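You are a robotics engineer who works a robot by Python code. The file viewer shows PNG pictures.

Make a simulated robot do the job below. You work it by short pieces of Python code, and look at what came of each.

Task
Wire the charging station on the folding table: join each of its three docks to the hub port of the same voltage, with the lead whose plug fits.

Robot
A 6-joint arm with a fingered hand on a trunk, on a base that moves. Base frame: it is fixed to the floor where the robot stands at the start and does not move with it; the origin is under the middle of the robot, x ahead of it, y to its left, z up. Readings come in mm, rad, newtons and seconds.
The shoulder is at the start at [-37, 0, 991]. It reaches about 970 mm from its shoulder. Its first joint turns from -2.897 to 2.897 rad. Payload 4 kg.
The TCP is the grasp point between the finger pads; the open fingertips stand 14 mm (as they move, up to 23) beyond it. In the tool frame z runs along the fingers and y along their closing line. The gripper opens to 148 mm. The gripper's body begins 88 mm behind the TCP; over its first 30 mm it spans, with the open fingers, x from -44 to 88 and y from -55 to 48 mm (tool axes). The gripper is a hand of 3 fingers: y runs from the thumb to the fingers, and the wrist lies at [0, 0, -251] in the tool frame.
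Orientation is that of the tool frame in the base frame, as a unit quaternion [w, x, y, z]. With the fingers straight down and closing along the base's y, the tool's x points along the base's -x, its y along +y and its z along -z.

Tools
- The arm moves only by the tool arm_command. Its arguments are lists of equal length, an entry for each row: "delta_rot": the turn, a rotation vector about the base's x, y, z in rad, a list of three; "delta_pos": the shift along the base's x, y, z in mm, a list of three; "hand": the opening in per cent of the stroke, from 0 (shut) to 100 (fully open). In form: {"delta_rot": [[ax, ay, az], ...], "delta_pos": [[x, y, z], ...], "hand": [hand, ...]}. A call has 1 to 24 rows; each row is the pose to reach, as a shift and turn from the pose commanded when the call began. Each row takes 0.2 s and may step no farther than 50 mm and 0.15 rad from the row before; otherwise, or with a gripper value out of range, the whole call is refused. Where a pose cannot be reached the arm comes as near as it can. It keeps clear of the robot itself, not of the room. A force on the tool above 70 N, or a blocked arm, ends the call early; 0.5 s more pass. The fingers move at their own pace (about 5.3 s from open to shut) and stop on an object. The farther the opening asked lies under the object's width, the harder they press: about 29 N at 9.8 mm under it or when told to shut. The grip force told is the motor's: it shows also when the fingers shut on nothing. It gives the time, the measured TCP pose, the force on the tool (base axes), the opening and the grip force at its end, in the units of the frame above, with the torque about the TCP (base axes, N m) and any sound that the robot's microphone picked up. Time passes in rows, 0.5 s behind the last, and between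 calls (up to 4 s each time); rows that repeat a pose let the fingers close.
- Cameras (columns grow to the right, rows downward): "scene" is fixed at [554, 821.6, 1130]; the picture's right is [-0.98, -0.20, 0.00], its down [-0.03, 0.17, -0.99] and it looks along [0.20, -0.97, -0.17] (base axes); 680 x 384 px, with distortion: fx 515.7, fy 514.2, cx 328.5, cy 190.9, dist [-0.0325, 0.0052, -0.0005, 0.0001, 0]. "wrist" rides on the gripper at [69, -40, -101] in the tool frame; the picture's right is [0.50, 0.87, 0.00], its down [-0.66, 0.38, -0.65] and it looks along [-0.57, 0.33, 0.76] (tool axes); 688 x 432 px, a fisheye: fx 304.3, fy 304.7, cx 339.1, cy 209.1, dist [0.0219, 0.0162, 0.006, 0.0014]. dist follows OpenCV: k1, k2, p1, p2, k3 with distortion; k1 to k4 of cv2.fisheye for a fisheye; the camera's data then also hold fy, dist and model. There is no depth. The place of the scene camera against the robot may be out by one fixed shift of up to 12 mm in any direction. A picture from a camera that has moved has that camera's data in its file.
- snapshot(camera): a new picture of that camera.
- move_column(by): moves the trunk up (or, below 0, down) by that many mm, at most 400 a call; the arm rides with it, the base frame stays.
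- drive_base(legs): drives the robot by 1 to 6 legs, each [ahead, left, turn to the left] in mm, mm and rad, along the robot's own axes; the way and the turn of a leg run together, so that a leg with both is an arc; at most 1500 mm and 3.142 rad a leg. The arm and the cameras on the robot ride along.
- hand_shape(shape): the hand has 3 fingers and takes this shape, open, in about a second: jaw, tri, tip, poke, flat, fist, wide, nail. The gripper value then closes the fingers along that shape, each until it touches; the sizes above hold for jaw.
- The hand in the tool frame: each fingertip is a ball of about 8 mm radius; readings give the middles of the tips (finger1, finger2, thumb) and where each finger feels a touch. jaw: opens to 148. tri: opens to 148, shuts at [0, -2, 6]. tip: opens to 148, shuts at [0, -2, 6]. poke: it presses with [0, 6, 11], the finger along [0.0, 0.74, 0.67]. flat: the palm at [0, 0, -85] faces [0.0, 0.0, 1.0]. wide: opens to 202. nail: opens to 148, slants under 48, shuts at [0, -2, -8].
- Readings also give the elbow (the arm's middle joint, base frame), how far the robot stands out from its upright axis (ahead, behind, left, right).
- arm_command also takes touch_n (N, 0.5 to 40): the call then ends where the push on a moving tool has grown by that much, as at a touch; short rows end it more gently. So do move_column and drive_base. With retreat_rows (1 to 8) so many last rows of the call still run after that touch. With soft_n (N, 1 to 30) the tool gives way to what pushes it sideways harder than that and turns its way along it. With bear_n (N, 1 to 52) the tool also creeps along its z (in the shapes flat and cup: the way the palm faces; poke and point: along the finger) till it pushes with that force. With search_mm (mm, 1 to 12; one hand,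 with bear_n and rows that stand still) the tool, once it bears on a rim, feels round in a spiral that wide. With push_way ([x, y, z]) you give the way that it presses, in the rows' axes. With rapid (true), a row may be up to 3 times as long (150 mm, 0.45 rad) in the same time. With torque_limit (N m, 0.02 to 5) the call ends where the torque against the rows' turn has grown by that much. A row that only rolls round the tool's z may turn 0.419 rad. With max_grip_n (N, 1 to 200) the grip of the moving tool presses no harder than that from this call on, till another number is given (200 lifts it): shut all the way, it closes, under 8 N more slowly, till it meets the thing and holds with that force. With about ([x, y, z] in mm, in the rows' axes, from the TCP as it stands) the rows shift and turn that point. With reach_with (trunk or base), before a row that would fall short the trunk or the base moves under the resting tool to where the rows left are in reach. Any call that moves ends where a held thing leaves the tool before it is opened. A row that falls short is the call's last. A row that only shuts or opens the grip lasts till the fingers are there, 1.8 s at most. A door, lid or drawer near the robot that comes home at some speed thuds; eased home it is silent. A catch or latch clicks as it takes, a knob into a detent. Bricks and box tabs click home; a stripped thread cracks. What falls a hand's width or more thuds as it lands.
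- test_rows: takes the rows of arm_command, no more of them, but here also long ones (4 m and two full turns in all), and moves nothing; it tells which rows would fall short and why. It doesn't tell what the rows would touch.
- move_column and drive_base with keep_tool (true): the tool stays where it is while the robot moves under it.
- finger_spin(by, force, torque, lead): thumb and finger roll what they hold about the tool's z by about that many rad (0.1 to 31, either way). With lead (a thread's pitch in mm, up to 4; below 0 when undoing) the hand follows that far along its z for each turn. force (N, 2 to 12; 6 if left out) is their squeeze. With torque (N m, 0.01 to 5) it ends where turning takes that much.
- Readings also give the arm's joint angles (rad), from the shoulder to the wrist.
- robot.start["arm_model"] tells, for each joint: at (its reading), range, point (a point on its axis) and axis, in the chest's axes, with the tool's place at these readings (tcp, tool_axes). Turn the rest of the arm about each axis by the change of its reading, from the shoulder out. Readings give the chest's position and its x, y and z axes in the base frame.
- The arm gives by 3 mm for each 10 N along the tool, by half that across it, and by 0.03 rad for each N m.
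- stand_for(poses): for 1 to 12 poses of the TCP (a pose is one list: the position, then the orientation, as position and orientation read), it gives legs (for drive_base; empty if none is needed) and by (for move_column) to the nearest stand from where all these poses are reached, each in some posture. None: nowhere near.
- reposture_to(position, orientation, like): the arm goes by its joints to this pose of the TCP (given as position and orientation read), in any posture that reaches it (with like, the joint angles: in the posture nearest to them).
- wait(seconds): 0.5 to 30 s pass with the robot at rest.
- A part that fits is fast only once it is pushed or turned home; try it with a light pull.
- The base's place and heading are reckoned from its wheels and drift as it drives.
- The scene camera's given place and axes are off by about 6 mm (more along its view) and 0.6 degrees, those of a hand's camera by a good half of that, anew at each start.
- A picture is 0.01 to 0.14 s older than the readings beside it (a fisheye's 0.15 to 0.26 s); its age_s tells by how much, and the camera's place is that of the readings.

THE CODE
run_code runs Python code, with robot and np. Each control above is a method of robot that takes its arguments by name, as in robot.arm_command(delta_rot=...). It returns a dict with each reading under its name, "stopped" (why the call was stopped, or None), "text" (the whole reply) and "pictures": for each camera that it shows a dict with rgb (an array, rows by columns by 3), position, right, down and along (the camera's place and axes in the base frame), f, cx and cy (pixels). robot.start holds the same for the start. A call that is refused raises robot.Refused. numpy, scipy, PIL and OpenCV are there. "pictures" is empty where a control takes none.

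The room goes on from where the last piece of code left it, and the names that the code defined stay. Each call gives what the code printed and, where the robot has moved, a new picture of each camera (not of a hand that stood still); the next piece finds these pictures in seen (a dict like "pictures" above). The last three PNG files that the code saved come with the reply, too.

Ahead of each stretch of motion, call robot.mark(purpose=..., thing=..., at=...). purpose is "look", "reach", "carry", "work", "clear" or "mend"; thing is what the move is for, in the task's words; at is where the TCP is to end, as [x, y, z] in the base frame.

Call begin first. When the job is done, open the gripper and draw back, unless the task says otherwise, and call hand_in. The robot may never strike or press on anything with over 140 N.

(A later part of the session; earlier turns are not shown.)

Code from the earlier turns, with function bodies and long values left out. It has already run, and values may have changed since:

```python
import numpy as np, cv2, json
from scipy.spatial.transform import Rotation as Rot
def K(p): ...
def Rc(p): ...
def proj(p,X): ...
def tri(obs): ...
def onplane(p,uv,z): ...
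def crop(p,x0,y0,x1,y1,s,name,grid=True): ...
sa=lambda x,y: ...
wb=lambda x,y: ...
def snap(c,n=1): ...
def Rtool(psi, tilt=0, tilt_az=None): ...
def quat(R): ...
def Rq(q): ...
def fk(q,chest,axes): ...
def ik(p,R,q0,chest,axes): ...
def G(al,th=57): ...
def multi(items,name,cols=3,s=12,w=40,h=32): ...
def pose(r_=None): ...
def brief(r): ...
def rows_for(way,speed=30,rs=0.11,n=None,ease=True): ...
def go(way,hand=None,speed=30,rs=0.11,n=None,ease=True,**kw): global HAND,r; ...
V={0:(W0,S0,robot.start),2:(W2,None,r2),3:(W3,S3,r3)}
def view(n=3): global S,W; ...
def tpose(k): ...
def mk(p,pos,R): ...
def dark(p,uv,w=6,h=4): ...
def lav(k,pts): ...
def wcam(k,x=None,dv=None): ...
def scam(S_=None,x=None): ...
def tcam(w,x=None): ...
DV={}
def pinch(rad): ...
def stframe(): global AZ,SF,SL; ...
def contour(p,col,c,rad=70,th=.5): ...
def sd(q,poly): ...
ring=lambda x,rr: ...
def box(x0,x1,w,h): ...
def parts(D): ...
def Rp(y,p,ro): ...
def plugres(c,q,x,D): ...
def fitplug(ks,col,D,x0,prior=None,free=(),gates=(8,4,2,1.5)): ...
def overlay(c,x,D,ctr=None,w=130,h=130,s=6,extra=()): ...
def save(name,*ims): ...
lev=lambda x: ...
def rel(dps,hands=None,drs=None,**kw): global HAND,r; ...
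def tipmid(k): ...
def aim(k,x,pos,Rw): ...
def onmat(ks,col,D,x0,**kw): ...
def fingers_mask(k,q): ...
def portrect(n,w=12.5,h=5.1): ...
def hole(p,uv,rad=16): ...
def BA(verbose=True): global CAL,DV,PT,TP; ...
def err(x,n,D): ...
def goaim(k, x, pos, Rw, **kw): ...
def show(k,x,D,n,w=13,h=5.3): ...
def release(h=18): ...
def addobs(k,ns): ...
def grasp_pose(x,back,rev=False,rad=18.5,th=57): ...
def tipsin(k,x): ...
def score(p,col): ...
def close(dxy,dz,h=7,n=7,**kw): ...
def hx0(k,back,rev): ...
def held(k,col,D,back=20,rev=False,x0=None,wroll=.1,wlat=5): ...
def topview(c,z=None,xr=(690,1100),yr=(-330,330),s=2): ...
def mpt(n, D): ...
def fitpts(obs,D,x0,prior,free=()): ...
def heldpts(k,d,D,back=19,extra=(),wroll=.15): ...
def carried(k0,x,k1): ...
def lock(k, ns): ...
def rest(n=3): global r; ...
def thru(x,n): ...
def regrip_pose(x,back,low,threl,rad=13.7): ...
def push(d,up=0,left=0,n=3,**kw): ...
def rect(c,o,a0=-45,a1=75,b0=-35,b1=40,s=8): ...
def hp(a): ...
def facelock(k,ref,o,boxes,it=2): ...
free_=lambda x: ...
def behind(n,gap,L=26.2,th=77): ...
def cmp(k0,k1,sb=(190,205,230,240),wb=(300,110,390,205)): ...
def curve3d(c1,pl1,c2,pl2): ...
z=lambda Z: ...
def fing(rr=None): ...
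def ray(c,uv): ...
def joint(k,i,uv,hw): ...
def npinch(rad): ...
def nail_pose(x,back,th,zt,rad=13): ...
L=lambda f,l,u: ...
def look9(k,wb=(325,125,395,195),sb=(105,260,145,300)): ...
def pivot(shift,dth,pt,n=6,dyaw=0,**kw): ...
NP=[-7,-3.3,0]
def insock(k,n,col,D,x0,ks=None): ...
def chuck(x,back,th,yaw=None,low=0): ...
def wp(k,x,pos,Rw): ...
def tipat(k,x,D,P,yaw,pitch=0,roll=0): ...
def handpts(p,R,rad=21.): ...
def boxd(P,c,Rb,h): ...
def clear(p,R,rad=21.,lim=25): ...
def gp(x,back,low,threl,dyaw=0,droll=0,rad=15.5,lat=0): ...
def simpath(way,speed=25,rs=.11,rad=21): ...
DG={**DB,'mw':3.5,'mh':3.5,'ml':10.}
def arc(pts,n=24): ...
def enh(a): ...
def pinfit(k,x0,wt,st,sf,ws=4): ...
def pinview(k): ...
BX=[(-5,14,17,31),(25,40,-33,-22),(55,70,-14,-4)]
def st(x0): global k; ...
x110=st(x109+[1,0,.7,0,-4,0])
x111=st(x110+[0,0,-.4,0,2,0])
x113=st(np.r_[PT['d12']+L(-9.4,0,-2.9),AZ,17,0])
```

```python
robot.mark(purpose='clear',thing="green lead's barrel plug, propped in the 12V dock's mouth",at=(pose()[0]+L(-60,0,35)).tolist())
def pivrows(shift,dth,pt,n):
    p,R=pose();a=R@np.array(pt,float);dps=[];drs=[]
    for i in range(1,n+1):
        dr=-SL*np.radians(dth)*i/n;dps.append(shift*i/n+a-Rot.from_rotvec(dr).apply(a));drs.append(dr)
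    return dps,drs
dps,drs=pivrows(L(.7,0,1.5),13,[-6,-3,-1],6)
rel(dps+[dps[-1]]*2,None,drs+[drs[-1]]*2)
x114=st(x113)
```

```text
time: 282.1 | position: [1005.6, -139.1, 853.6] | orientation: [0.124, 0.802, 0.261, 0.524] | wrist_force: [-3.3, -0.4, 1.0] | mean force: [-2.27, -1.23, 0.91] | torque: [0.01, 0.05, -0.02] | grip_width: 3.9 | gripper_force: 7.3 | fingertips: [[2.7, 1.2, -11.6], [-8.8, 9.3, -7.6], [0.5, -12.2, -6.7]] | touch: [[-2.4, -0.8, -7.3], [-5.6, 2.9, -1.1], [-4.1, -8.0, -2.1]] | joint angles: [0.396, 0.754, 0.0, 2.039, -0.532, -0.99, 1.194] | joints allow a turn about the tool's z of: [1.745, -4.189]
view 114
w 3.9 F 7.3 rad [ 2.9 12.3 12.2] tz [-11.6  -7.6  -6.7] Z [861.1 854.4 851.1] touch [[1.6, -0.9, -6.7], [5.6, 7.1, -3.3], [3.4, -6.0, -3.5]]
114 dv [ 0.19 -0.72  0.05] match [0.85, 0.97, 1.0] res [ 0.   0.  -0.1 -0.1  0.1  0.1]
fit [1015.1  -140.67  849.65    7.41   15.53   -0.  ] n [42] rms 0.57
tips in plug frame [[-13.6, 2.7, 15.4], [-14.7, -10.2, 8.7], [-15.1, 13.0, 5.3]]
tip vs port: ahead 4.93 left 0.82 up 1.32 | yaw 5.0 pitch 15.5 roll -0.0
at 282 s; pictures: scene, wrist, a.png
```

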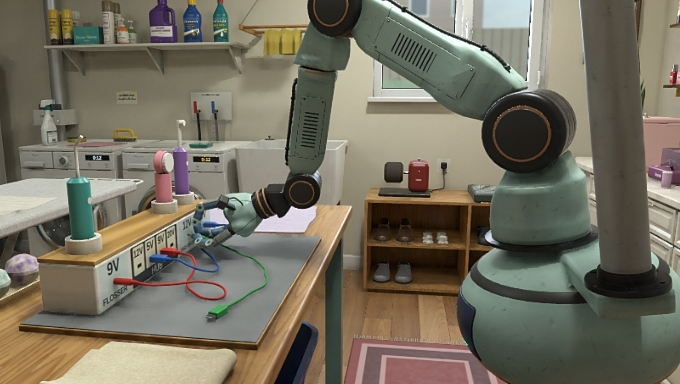

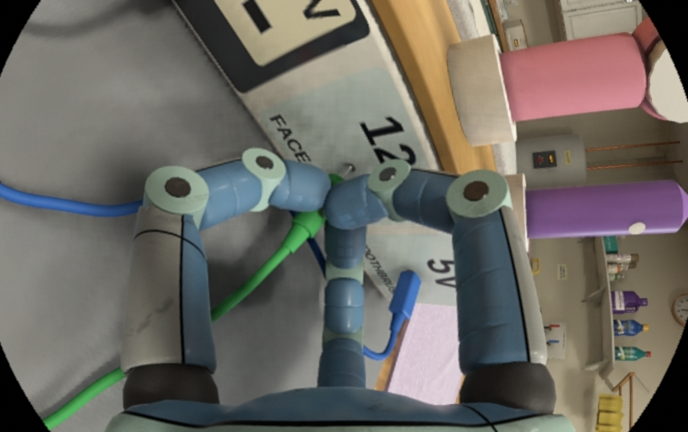

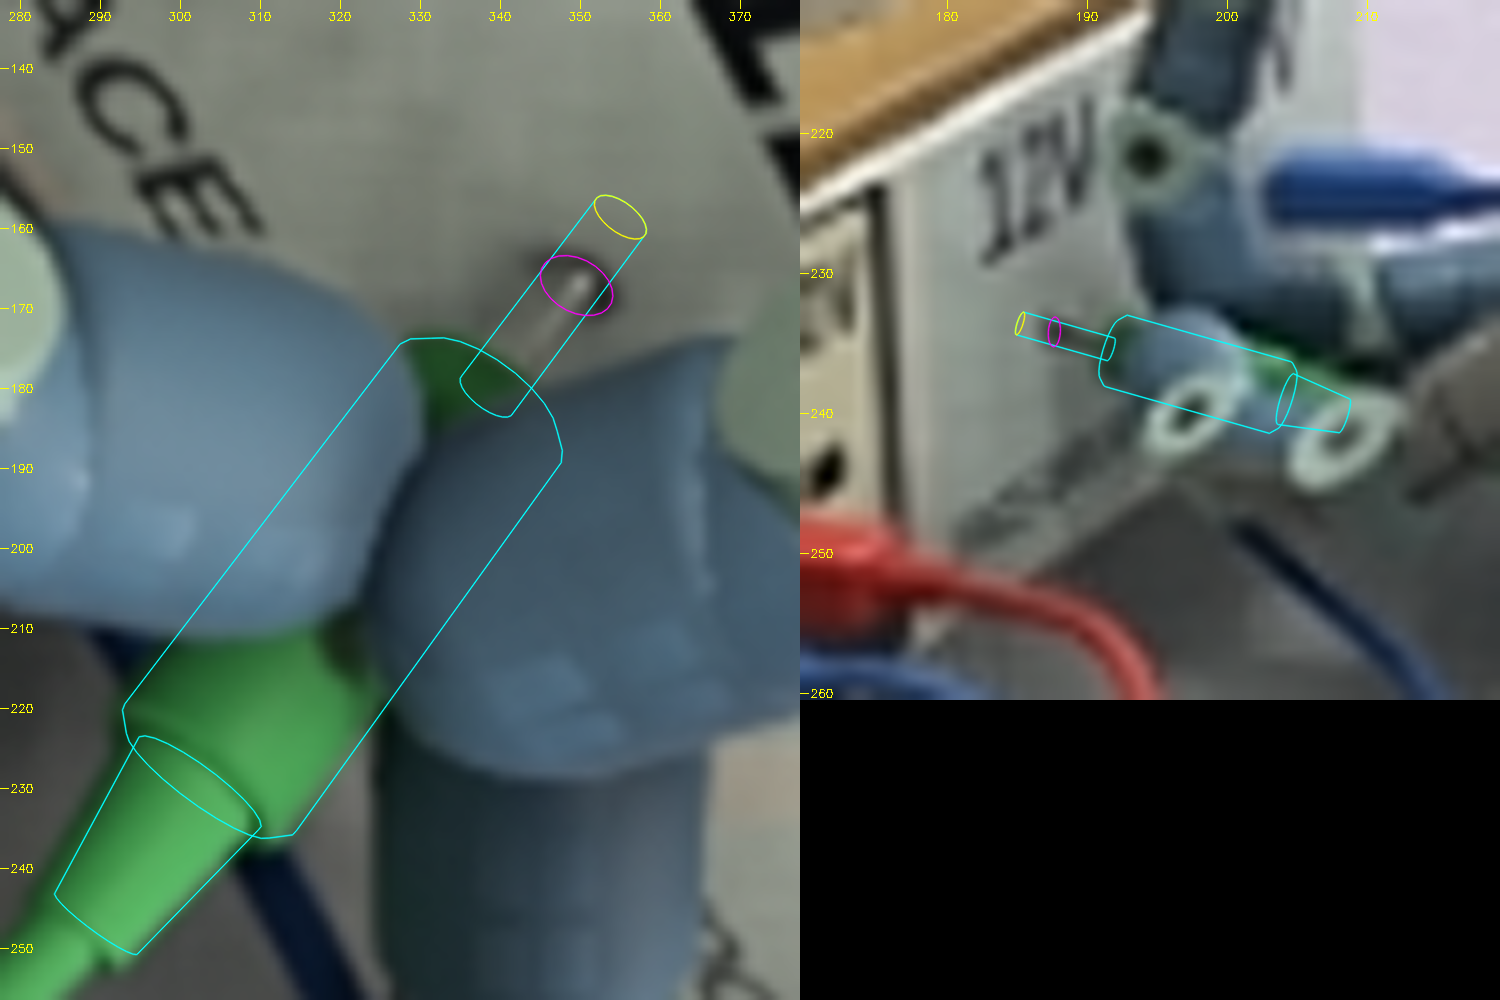

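```python
rel([L(0,-.3,.3),L(-.2,-.6,.8),L(-.4,-.8,1.8),L(-2,-.8,5),L(-8,-.8,11),L(-20,-.8,19),L(-36,-.8,27),L(-50,-.8,31),L(-57,-.8,33)],[9.5,9.5,10,12,15,19,22,25,28])
k=view(4)
save('a.png',crop(V[k][0],240,40,440,220,5,'/tmp/t.jpg'),crop(V[k][1],175,200,255,270,12,'/tmp/t.jpg'))
```

```text
time: 285.1 | position: [950.1, -143.6, 885.9] | orientation: [0.124, 0.801, 0.26, 0.525] | wrist_force: [0.2, 1.0, 0.6] | torque: [0.02, -0.04, 0.0] | grip_width: 39.2 | gripper_force: 0.1 | fingertips: [[25.6, 14.5, -8.3], [-25.9, 14.0, -7.8], [0.0, -28.9, -9.5]] | joint angles: [0.466, 0.632, 0.0, 2.236, -0.586, -1.066, 1.168] | joints allow a turn about the tool's z of: [1.745, -4.189]
view 115
at 285 s; pictures: scene, wrist, a.png
```

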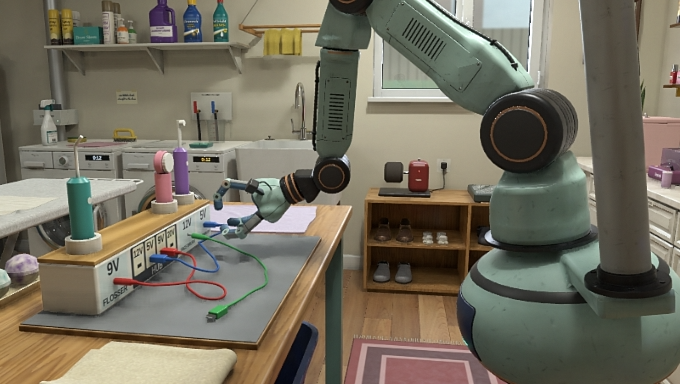

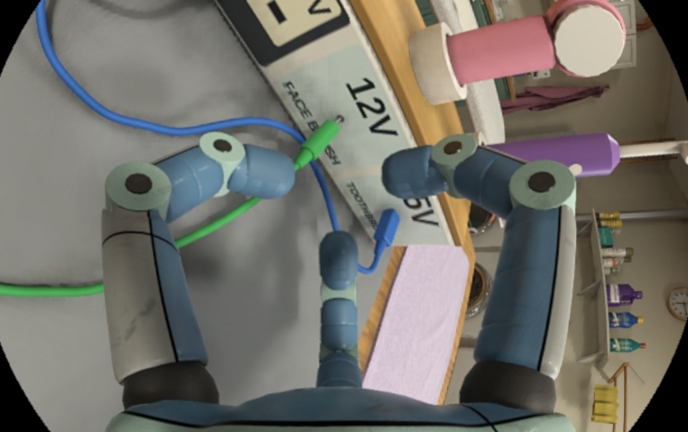

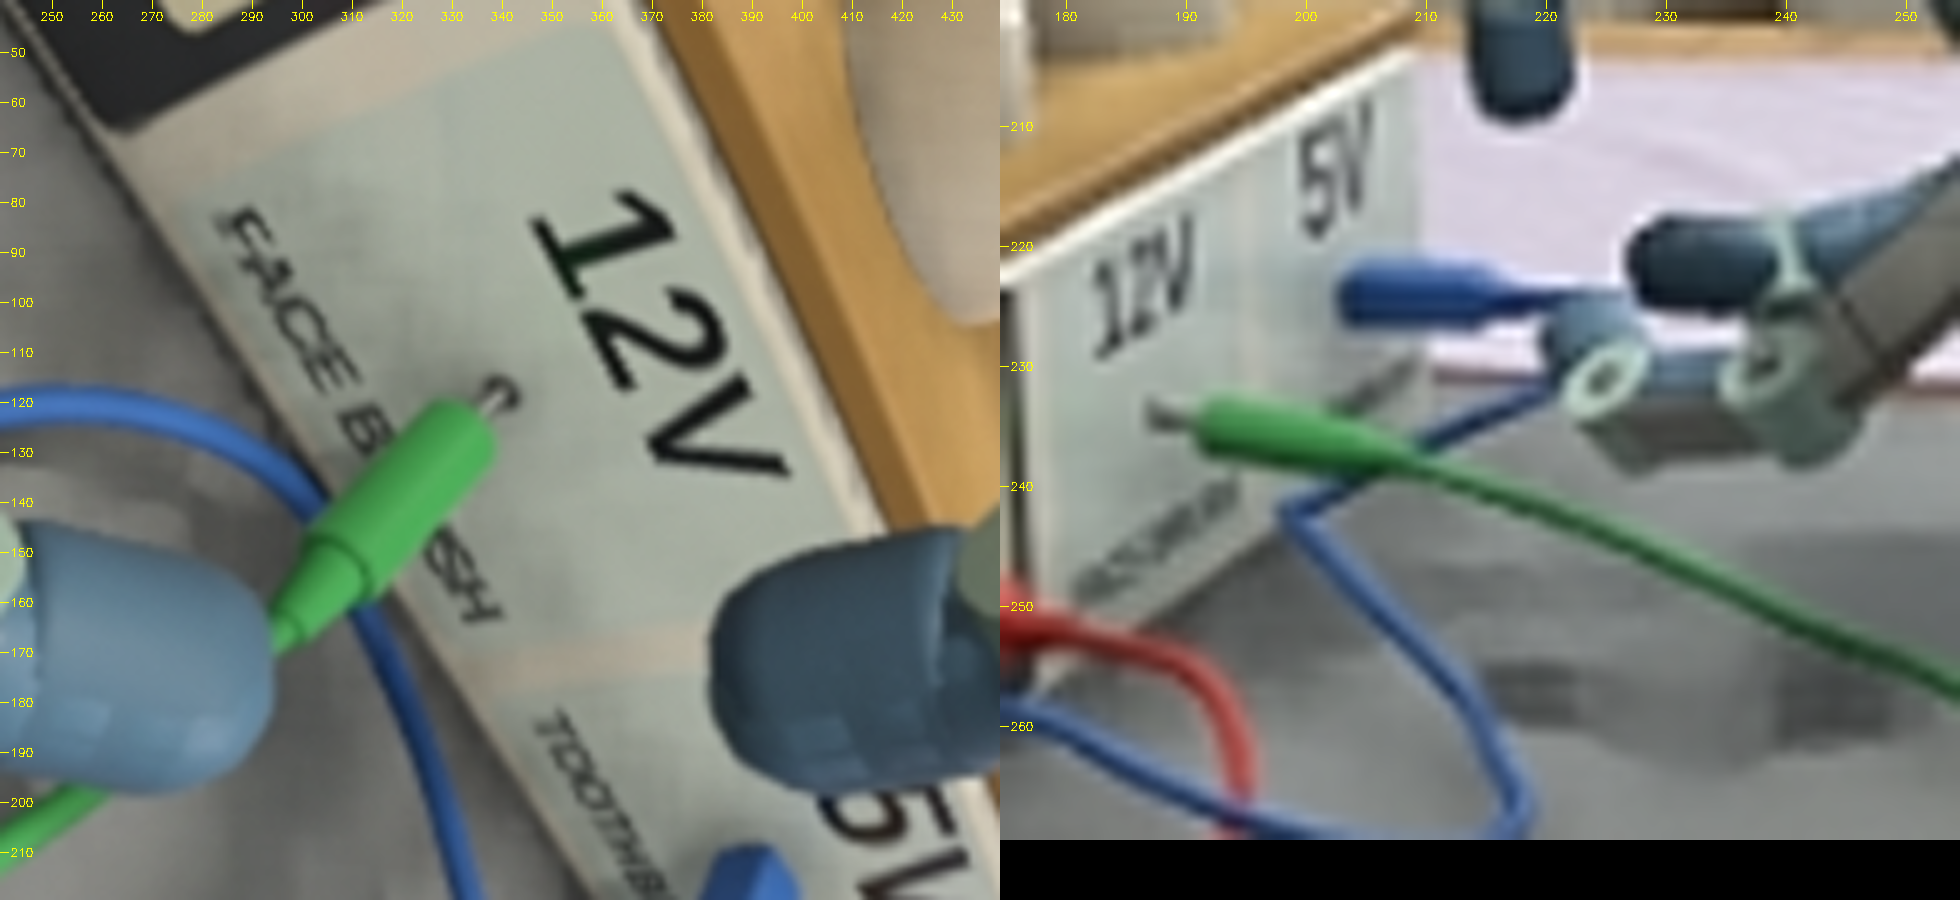

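```python
DV[k]=np.zeros(6);facelock(k,107,PT['d12'],BX)
x115=insock(k,'d12','g',DG,np.r_[PT['d12']+L(-8.5,0,-1.2),AZ,7,0],ks=[k,('s',k)])
show(k,x115,DG,'d12',4.4)
pg,Rg=chuck(x115,19,75,AZ);print(pg)
way=[(pg+L(-35,0,24),G(AZ,69)),(pg+L(-12,0,9),G(AZ,74)),(pg,Rg)]
simpath(way,10)
print(clear(*pose(),82))
```

```text
115 dv [ 3.2   0.62 -1.13] match [0.99, 0.88, 1.0] res [-0.2 -0.3  0.  -0.   0.2  0.2]
fit [1014.33 -140.03  850.75    1.44    8.17   -0.  ] n [102, 36] rms 0.48
tips in plug frame [[-47.3, 0.2, 71.5], [-69.5, -27.1, 33.9], [-73.8, 22.8, 35.0]]
tip vs port: ahead 4.60 left 0.08 up 0.67 | yaw -1.0 pitch 8.2 roll -0.0
[ 989.73 -140.75  849.6 ]
[ 952. -143.  880.] [ 0.45  0.67  0.    2.23 -0.54 -1.12  1.15] 0.0 {}
[ 956. -142.  873.] [ 0.44  0.71  0.    2.23 -0.49 -1.19  1.14] 0.0 {}
[ 963. -142.  868.] [ 0.43  0.75  0.    2.2  -0.48 -1.22  1.13] 0.0 {}
[ 971. -142.  863.] [ 0.42  0.78  0.    2.17 -0.46 -1.26  1.13] 0.0 {}
[ 978. -141.  858.] [ 0.42  0.82  0.    2.14 -0.45 -1.29  1.13] 0.0 {}
[ 985. -141.  853.] [ 0.41  0.84  0.    2.11 -0.45 -1.29  1.13] 0.0 {}
[ 990. -141.  850.] [ 0.4   0.85  0.    2.09 -0.44 -1.29  1.13] 0.0 {'f1-station': 13.1, 'f2-mat': 12.6, 'th-mat': 12.6}
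{'th-mat': np.float64(22.3)}
at 285 s; pictures: a.png
```

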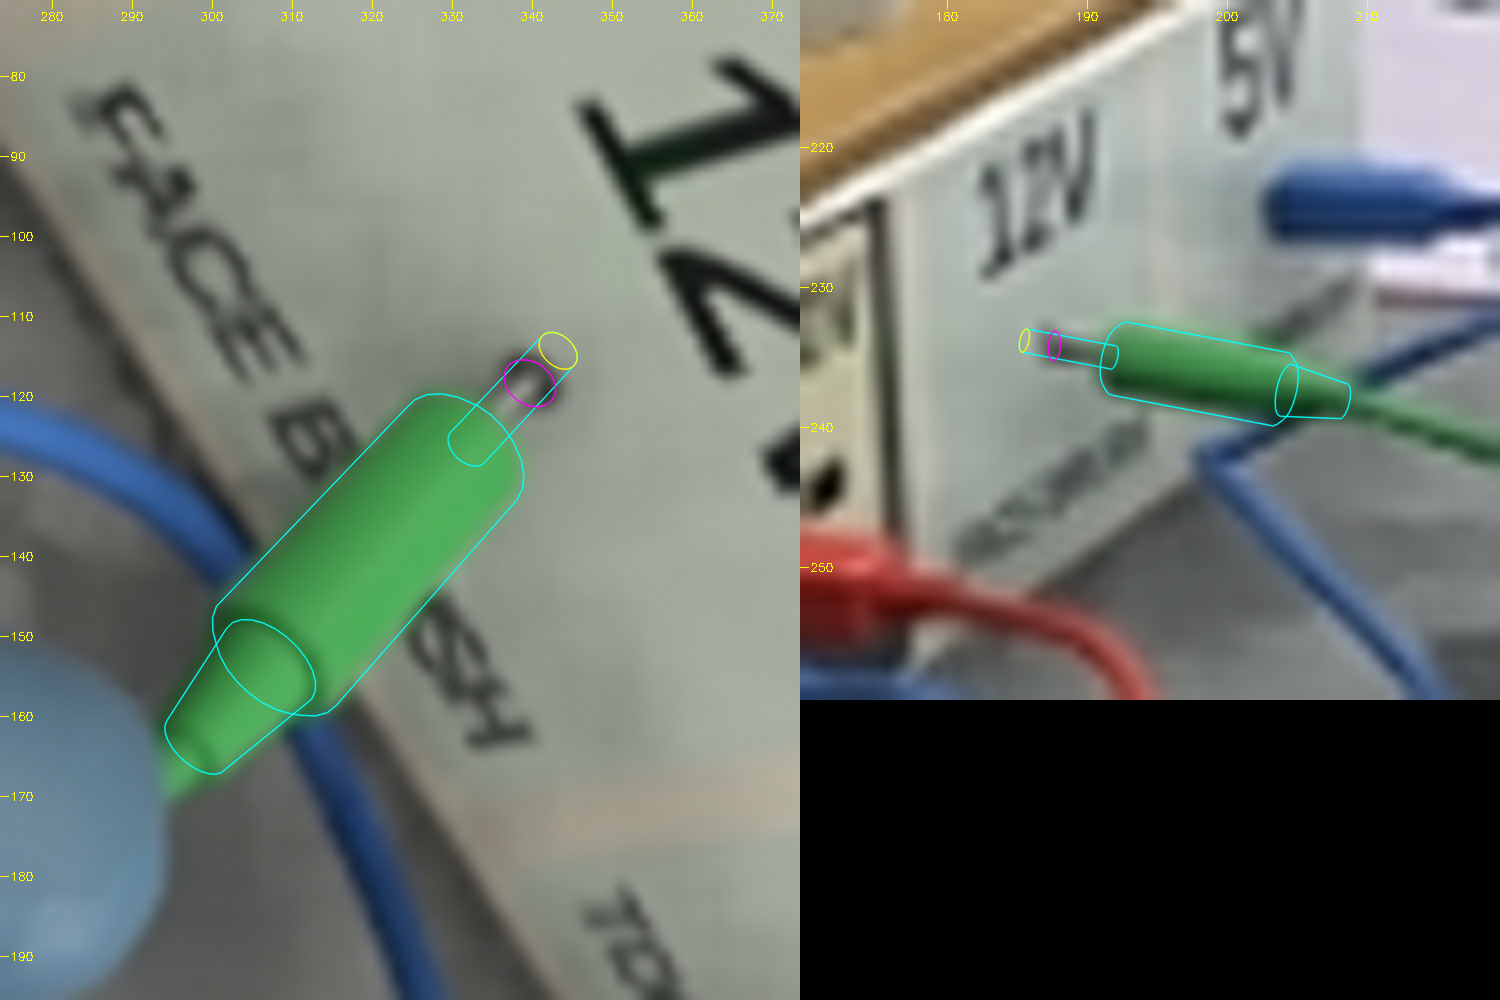

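```python
pg,Rg=chuck(x115,19,75,AZ,-2)
robot.mark(purpose='reach',thing="green lead's barrel plug, propped in the 12V dock",at=pg.tolist())
r=robot.hand_shape(shape='jaw');brief(r)
p0,R0=pose()
keys=[(0,p0,R0),(12,pg+L(-33,0,23),G(AZ+1,70)),(19,pg+L(-13,0,9),G(AZ,74)),(24,pg,Rg)]
from scipy.spatial.transform import Slerp
sl=Slerp([a[0] for a in keys],Rot.from_matrix([a[2] for a in keys]))
dps=[np.array([np.interp(i,[a[0] for a in keys],[a[1][j] for a in keys]) for j in range(3)])-p0 for i in range(1,25)]
drs=[Rot.from_matrix(sl(i).as_matrix()@R0.T).as_rotvec() for i in range(1,25)]
rel(dps,[17]*24,drs,max_grip_n=9)
k=rest(4);fing()
DV[k]=np.zeros(6);facelock(k,107,PT['d12'],BX)
x116=insock(k,'d12','g',DG,x115);show(k,x116,DG,'d12',4.4)
```

```text
time: 286.0 | position: [950.4, -143.5, 885.6] | orientation: [0.123, 0.801, 0.262, 0.524] | wrist_force: [0.0, -0.2, 0.9] | torque: [-0.02, 0.0, -0.02] | grip_width: 142.4 | gripper_force: 0.1 | fingertips: [[69.9, 38.8, 5.9], [-70.4, 41.0, 5.9], [-0.3, -81.5, 6.6]] | joint angles: [0.466, 0.634, 0.0, 2.234, -0.586, -1.065, 1.169]
time: 291.2 | position: [990.1, -139.2, 852.6] | orientation: [0.143, 0.762, 0.22, 0.592] | wrist_force: [-0.1, -0.3, 0.2] | torque: [0.0, -0.02, 0.02] | grip_width: 24.5 | gripper_force: 0.1 | fingertips: [[16.9, 10.4, 5.9], [-16.5, 9.6, 6.6], [0.9, -21.2, 6.1]] | joint angles: [0.4, 0.845, 0.0, 2.096, -0.44, -1.288, 1.133] | joints allow a turn about the tool's z of: [1.745, -4.014]
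time: 291.7 | position: [990.0, -139.3, 852.9] | orientation: [0.143, 0.762, 0.22, 0.592] | wrist_force: [0.6, 0.4, 0.5] | mean force: [-0.17, 0.14, 0.2] | torque: [-0.01, -0.01, -0.03] | grip_width: 24.5 | gripper_force: 0.1 | fingertips: [[16.9, 10.4, 5.9], [-16.5, 9.6, 6.6], [0.9, -21.2, 6.1]] | joint angles: [0.4, 0.845, 0.0, 2.096, -0.44, -1.288, 1.133]
view 116
w 24.5 F 0.1 rad [19.8 19.1 21.2] tz [5.9 6.6 6.1] Z [870.5 841.9 841.9] touch None
116 dv [-0.07 -0.31 -0.63] match [0.98, 0.97, 1.0] res [-0.  -0.1 -0.   0.1  0.   0. ]
fit [1016.84 -141.13  850.18    8.35   16.2    -0.  ] n [126] rms 0.58
tips in plug frame [[-9.1, 3.7, 23.1], [-25.3, -11.4, -2.0], [-22.3, 23.9, -2.9]]
tip vs port: ahead 6.58 left 0.50 up 2.01 | yaw 6.0 pitch 16.2 roll -0.0
at 292 s; pictures: scene, wrist, a.png
```

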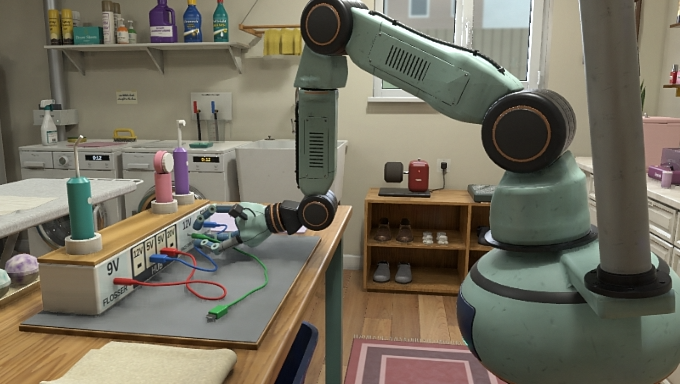

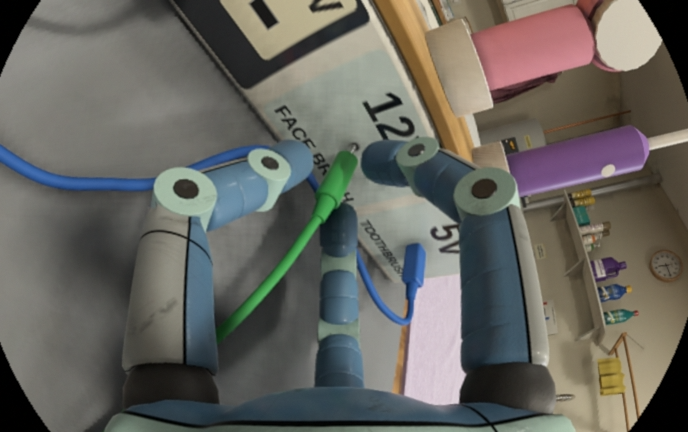

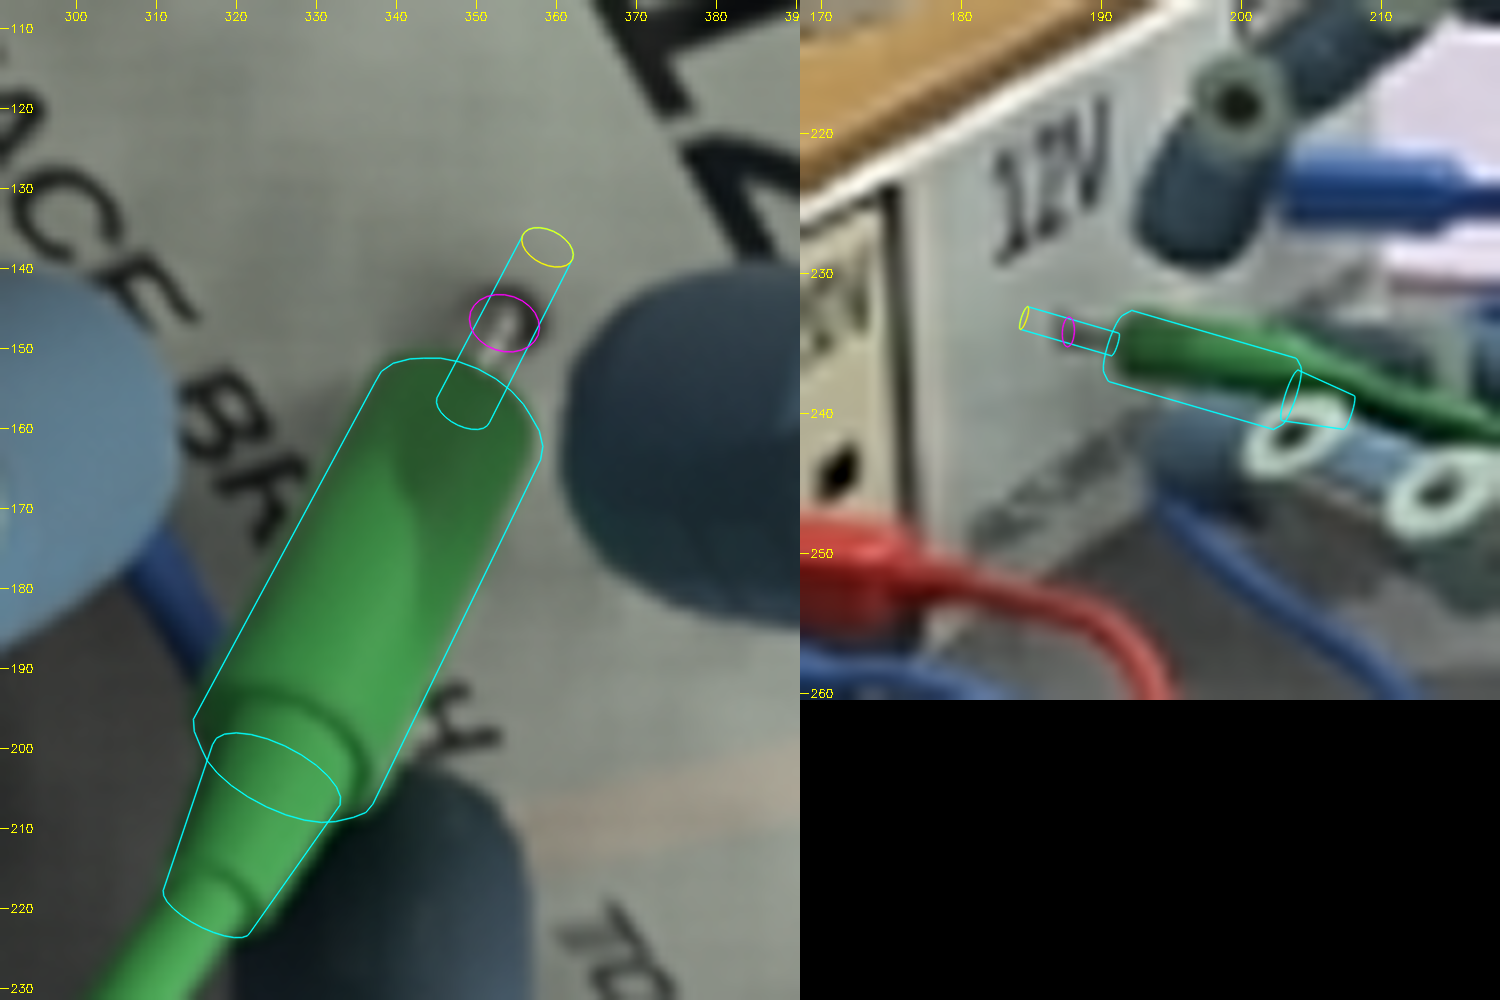

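```python
def prs(x):
    a=Rp(*x[3:6])[:,0];t=x[:3]+a*((PT['d12']-x[:3])@SF)/(a@SF)-PT['d12'];return [t@SL*4,t[2]*4,x[5]*10]
x116,DG2=fitplug([115,116,('s',115)],'g',DG,x115,prs,free=('w','L','sl','r0','r1'));tipsin(116,x116);err(x116,'d12',DG2);print(DG2)
show(116,x116,DG2,'d12',4.4)
p,R=tipmid(116);m=p+R@[0,0,6]-PT['d12'];print(m@SF,m@SL,m[2])
```

```text
fit [1013.97 -139.82  851.07   -0.04    4.69    0.     10.33   29.29    7.04    4.07    3.27] n [104, 133, 37] rms 0.45
tips in plug frame [[-11.1, 0.2, 19.7], [-19.7, -16.0, -8.3], [-21.8, 19.3, -8.1]]
tip vs port: ahead 4.33 left -0.05 up 0.14 | yaw -2.4 pitch 4.7 roll 0.0
{'round': True, 'L': np.float64(29.287653219785557), 'w': np.float64(10.332872358136328), 'h': 11.0, 'sl': np.float64(7.039943939376895), 'r0': np.float64(4.070343673482452), 'r1': np.float64(3.2661742879620816), 'ml': 14.0, 'mw': 3.5, 'mh': 3.5}
-27.322222723177756 1.8676033975267985 -1.461284516145156
at 292 s; pictures: a.png
```

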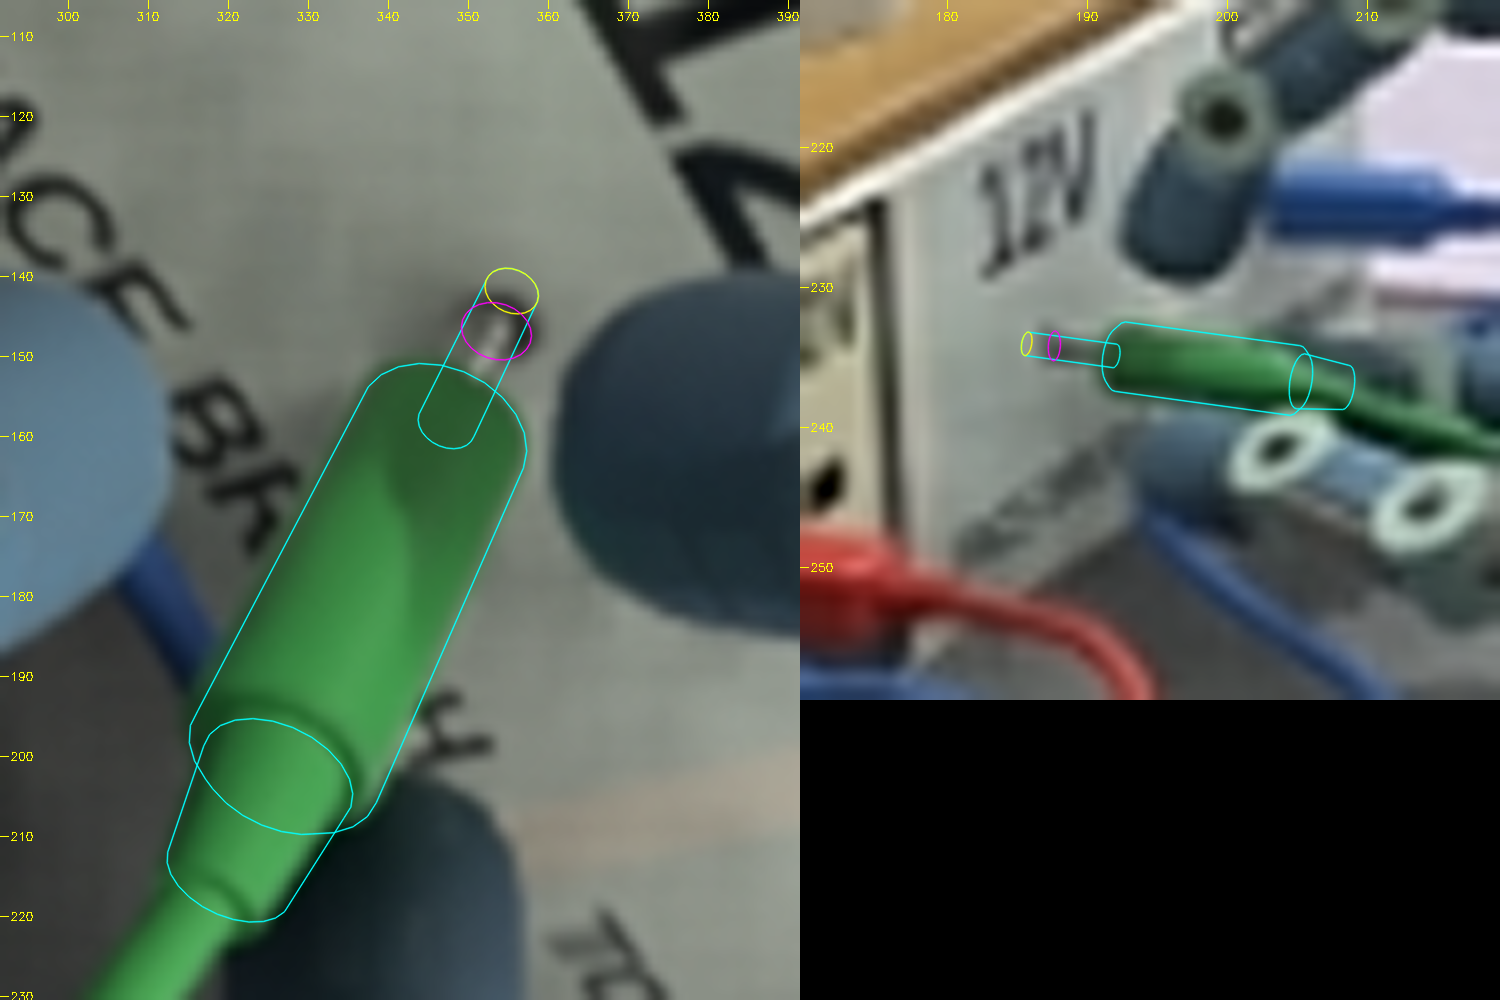

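```python
d=L(-2,-1.4,.4)
rel([d,d,d+L(.2,0,.3),d+L(.5,0,.6)]+[d+L(.8,0,.8)]*4,[17,13,8,0,0,0,0,0],max_grip_n=8)
def st2(x0):
    global k
    k=view(6);fing()
    DV[k]=DV[k-1].copy();facelock(k,107,PT['d12'],BX)
    p,R=tipmid(k);m=(p+np.array(V[k][2]['fingertips'])@R.T).mean(0)
    x,_=fitplug([k],'g',DG2,x0,lambda x:prs(x)+list((Rp(*x[3:6]).T@(m-x[:3]))[1:]*2));tipsin(k,x);err(x,'d12',DG2);m=m-PT['d12'];print('grip centre',m@SF,m@SL,m[2]);show(k,x,DG2,'d12',4.4);return x
x117=st2(x116+[0,0,.5,1,-3,0])
```

```text
time: 293.9 | position: [989.5, -141.6, 854.3] | orientation: [0.143, 0.762, 0.22, 0.592] | wrist_force: [-2.2, 0.6, 0.3] | mean force: [-2.45, 0.34, -0.07] | torque: [0.01, 0.0, 0.04] | grip_width: 15.7 | gripper_force: 8.5 | fingertips: [[8.6, 5.1, 3.0], [-9.7, 5.5, 2.9], [0.3, -13.2, 4.6]] | touch: [[3.9, 2.0, 5.6], [-5.3, 1.5, 2.9], [-0.4, -6.9, 3.2]] | joint angles: [0.405, 0.843, 0.0, 2.098, -0.447, -1.288, 1.134] | joints allow a turn about the tool's z of: [1.745, -4.014]
view 117
w 15.7 F 8.5 rad [10.  11.2 13.2] tz [3.  2.9 4.6] Z [863.2 848.  847. ] touch [[1.1, 0.4, -6.1], [0.5, 5.7, 1.8], [-0.7, -5.8, 2.8]]
117 dv [-0.31 -0.59 -0.5 ] match [0.99, 0.95, 1.0] res [ 0. -0. -0.  0. -0.  0.]
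fit [1014.4  -140.33  851.99    1.18    0.74    0.  ] n [55] rms 0.38
tips in plug frame [[-19.7, -0.8, 10.5], [-23.8, -10.3, -4.6], [-22.8, 10.9, -5.6]]
tip vs port: ahead 4.80 left -0.29 up 0.10 | yaw -1.2 pitch 0.7 roll 0.0
grip centre -31.300860733618737 0.41718739441858443 -0.25029732145958405
at 294 s; pictures: scene, wrist, a.png
```

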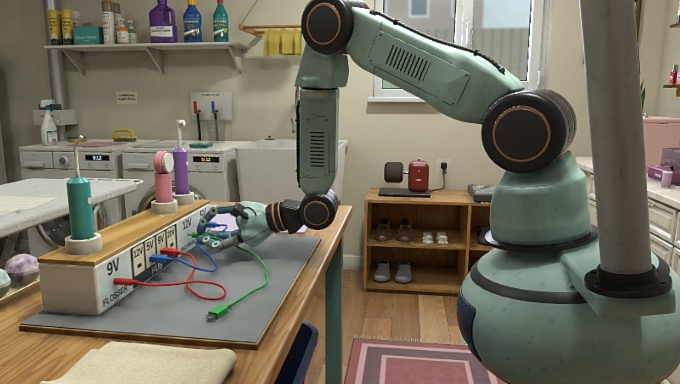

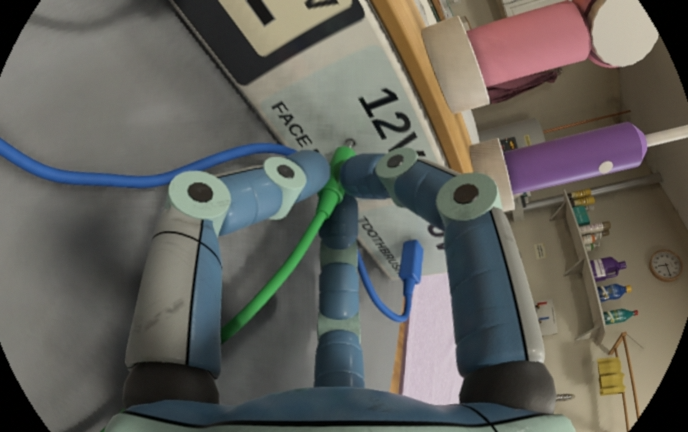

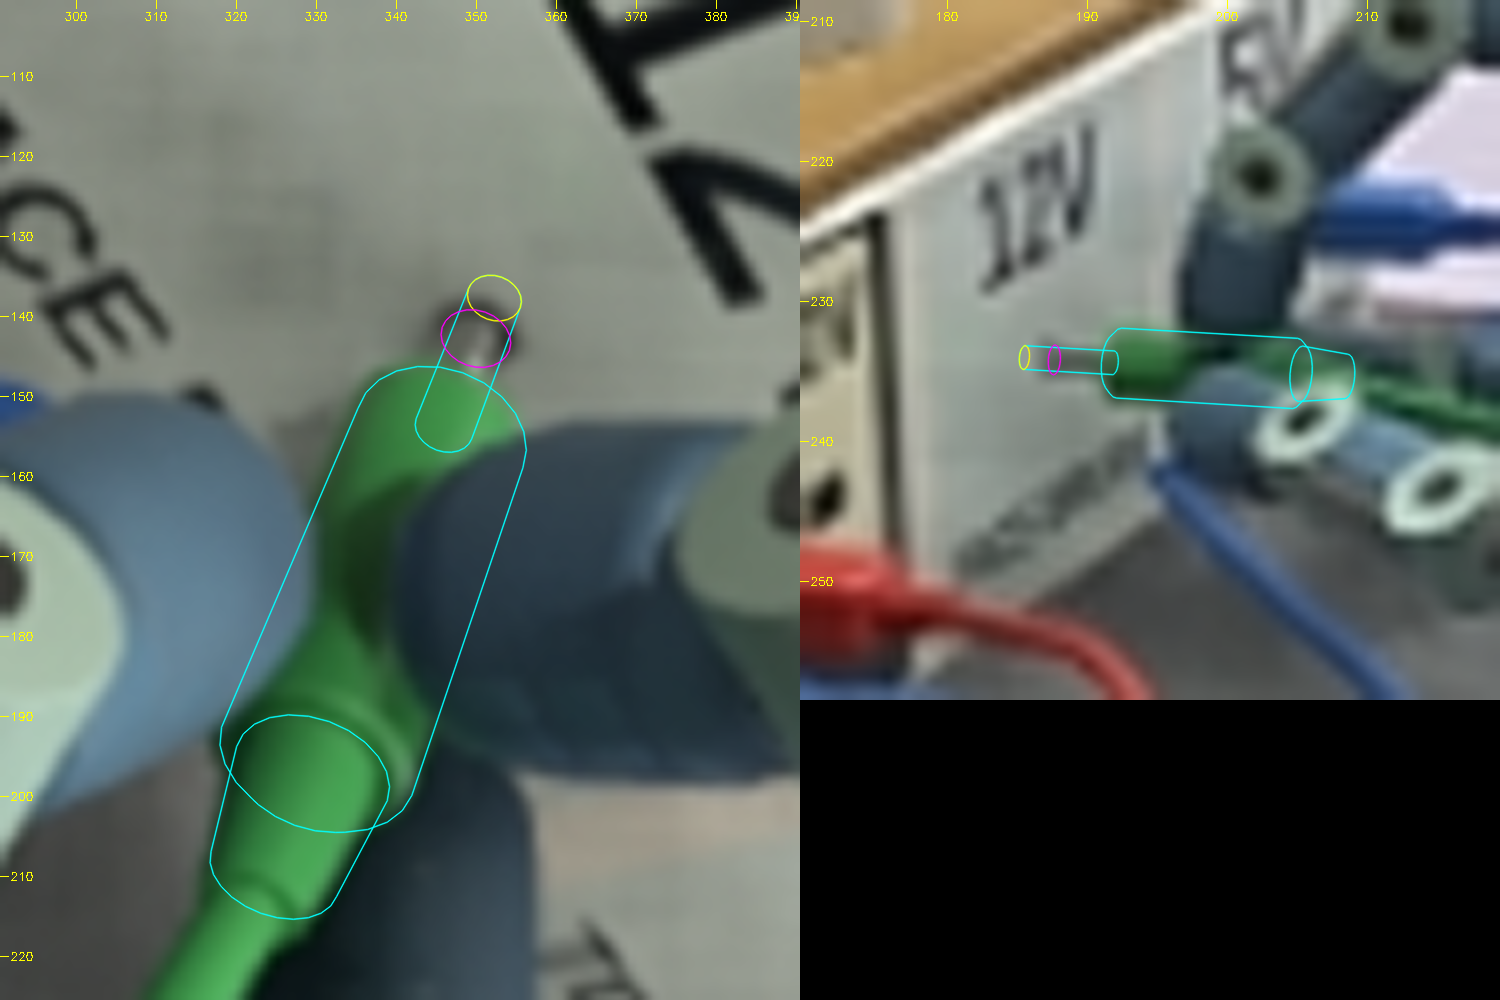

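```python
robot.mark(purpose='work',thing="green lead's barrel plug, pressed home in the 12V dock",at=(pose()[0]+L(11,0,0)).tolist())
rel([L(s,0,0) for s in (1,3.5,6.5,9.5,12.5,15,15,15)],max_grip_n=17,touch_n=25)
print(r['text'][-400:])
x118=st2(x117+np.r_[SF*8,0,0,0])
```

```text
time: 295.7 | position: [999.5, -140.4, 854.3] | orientation: [0.143, 0.762, 0.22, 0.592] | wrist_force: [-9.0, -1.0, 1.8] | mean force: [-9.14, -0.67, 1.76] | torque: [0.01, 0.0, -0.02] | grip_width: 14.9 | gripper_force: 17.1 | fingertips: [[6.8, 4.2, 1.6], [-8.4, 4.6, 2.0], [0.3, -12.0, 4.7]] | touch: [[4.2, 1.3, 4.8], [-4.6, 2.1, 2.8], [-0.7, -6.8, 4.6]] | joint angles: [0.393, 0.846, 0.0, 2.066, -0.436, -1.258, 1.145] | joints allow a turn about the tool's z of: [1.745, -4.014] | heard: snap
 0.846, 0.0, 2.066, -0.436, -1.258, 1.145]
elbow: [706.2, -107.6, 1259.6]
joints allow a turn about the tool's z of: [1.745, -4.014]
trunk travel left (down, up): [-240.0, 77.0]
robot x, y, heading: [425.7, 2.7, 0.018]
stands out: [590.0, 298.0, 330.0, 260.0]
chest position: [359.7, 2.2, 1093.4]
chest axes: [[0.987, 0.0185, -0.1596], [-0.0188, 0.9998, 0.0001], [0.1596, 0.0029, 0.9872]]
heard: snap
view 118
w 14.9 F 17.1 rad [ 8.   9.6 12. ] tz [1.6 2.  4.7] Z [861.6 848.9 847.6] touch [[2.1, 1.2, -4.4], [1.3, 4.1, 1.8], [0.3, -5.0, 1.7]]
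118 dv [-0.32 -0.43 -0.07] match [0.99, 0.97, 1.0] res [ 0.  -0.1 -0.   0.1 -0.   0. ]
fit [1024.48 -139.85  852.13    0.28   -0.29    0.  ] n [47] rms 0.25
tips in plug frame [[-20.9, -0.8, 9.1], [-23.5, -8.8, -3.6], [-21.8, 10.0, -4.9]]
tip vs port: ahead 14.89 left -0.45 up -0.02 | yaw -2.1 pitch -0.3 roll 0.0
grip centre -21.159316938587523 0.9915163150697257 0.3831431773297709
at 296 s; pictures: scene, wrist, a.png
```

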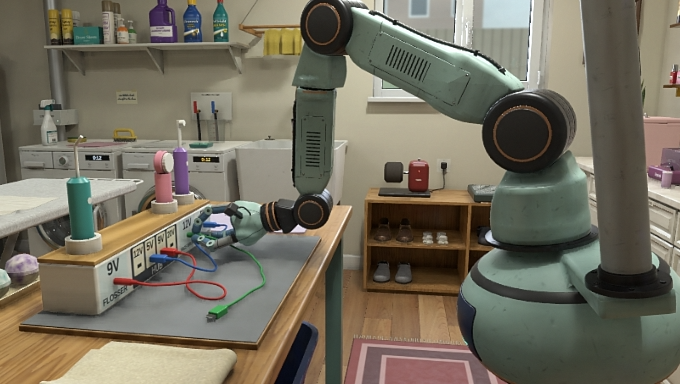

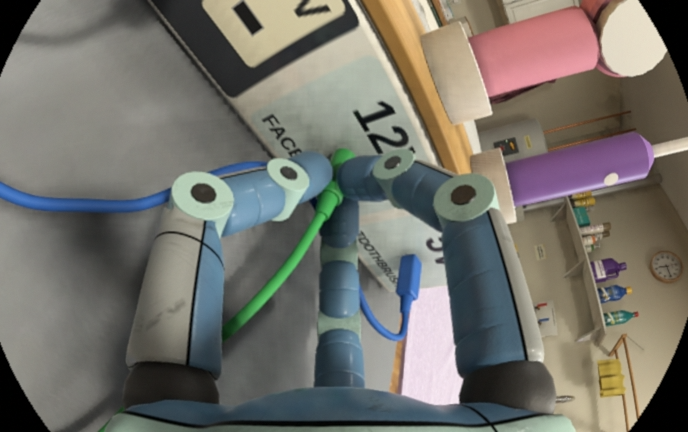

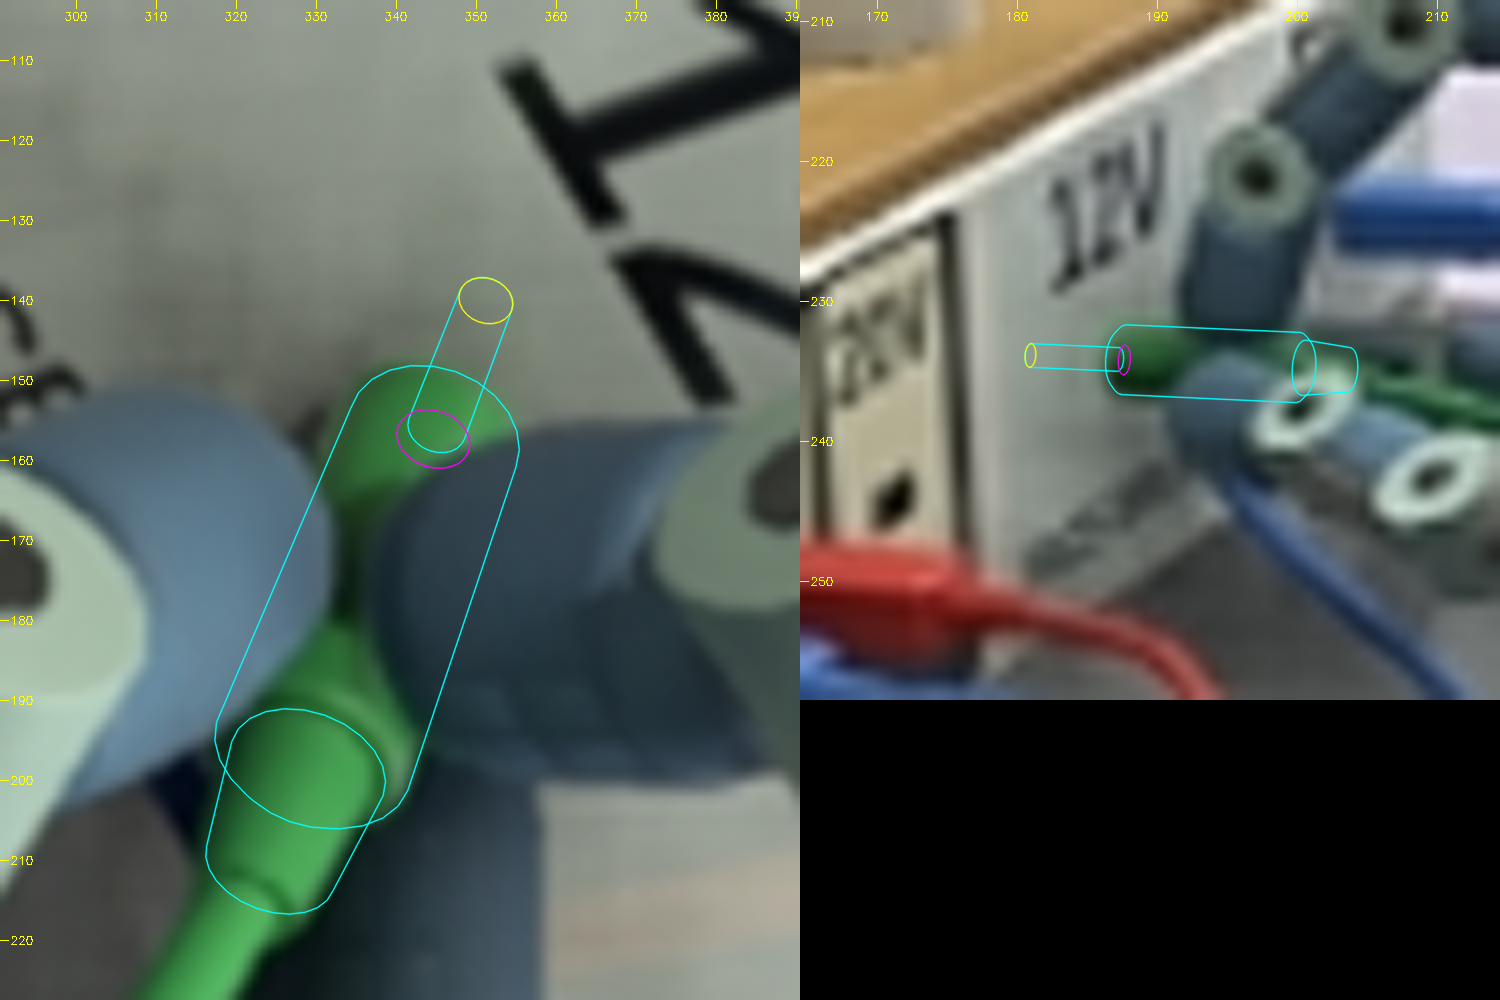

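```python
robot.mark(purpose='work',thing="green lead's barrel plug, light pull to check",at=(pose()[0]-SF*1).tolist())
push(-6.3,.3,-.3)
x119=st2(x118)
```

```text
time: 296.9 | position: [998.9, -142.5, 854.6] | orientation: [0.144, 0.762, 0.221, 0.592] | wrist_force: [3.1, 0.8, 0.2] | mean force: [3.47, 0.43, 0.03] | torque: [0.03, -0.01, 0.0] | grip_width: 13.0 | gripper_force: 17.1 | fingertips: [[7.9, 4.0, 3.2], [-8.4, 6.0, 4.0], [0.3, -12.0, 5.2]] | touch: [[4.4, 1.0, 4.0], [-3.5, 3.7, 2.9], [-1.0, -6.3, 4.5]] | joint angles: [0.398, 0.845, 0.0, 2.073, -0.442, -1.267, 1.143] | joints allow a turn about the tool's z of: [1.745, -4.014]
view 119
w 13.0 F 17.1 rad [ 8.8 10.3 12. ] tz [3.2 4.  5.2] Z [862.3 849.4 847.7] touch [[-0.4, 0.9, -4.6], [-0.3, 4.4, 3.3], [-0.2, -5.6, 1.8]]
119 dv [-0.35 -0.5   0.03] match [0.99, 0.97, 1.0] res [ 0.  -0.  -0.1  0.1  0.1 -0. ]
fit [1024.82 -139.95  852.14    1.64   -0.91   -0.  ] n [47] rms 0.21
tips in plug frame [[-21.1, -0.2, 9.4], [-23.4, -10.0, -3.5], [-22.9, 9.9, -5.2]]
tip vs port: ahead 15.22 left -0.23 up -0.16 | yaw -0.8 pitch -0.9 roll -0.0
grip centre -21.255011591795405 0.14013478561009998 0.6670436414033247
at 297 s; pictures: scene, wrist, a.png
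```

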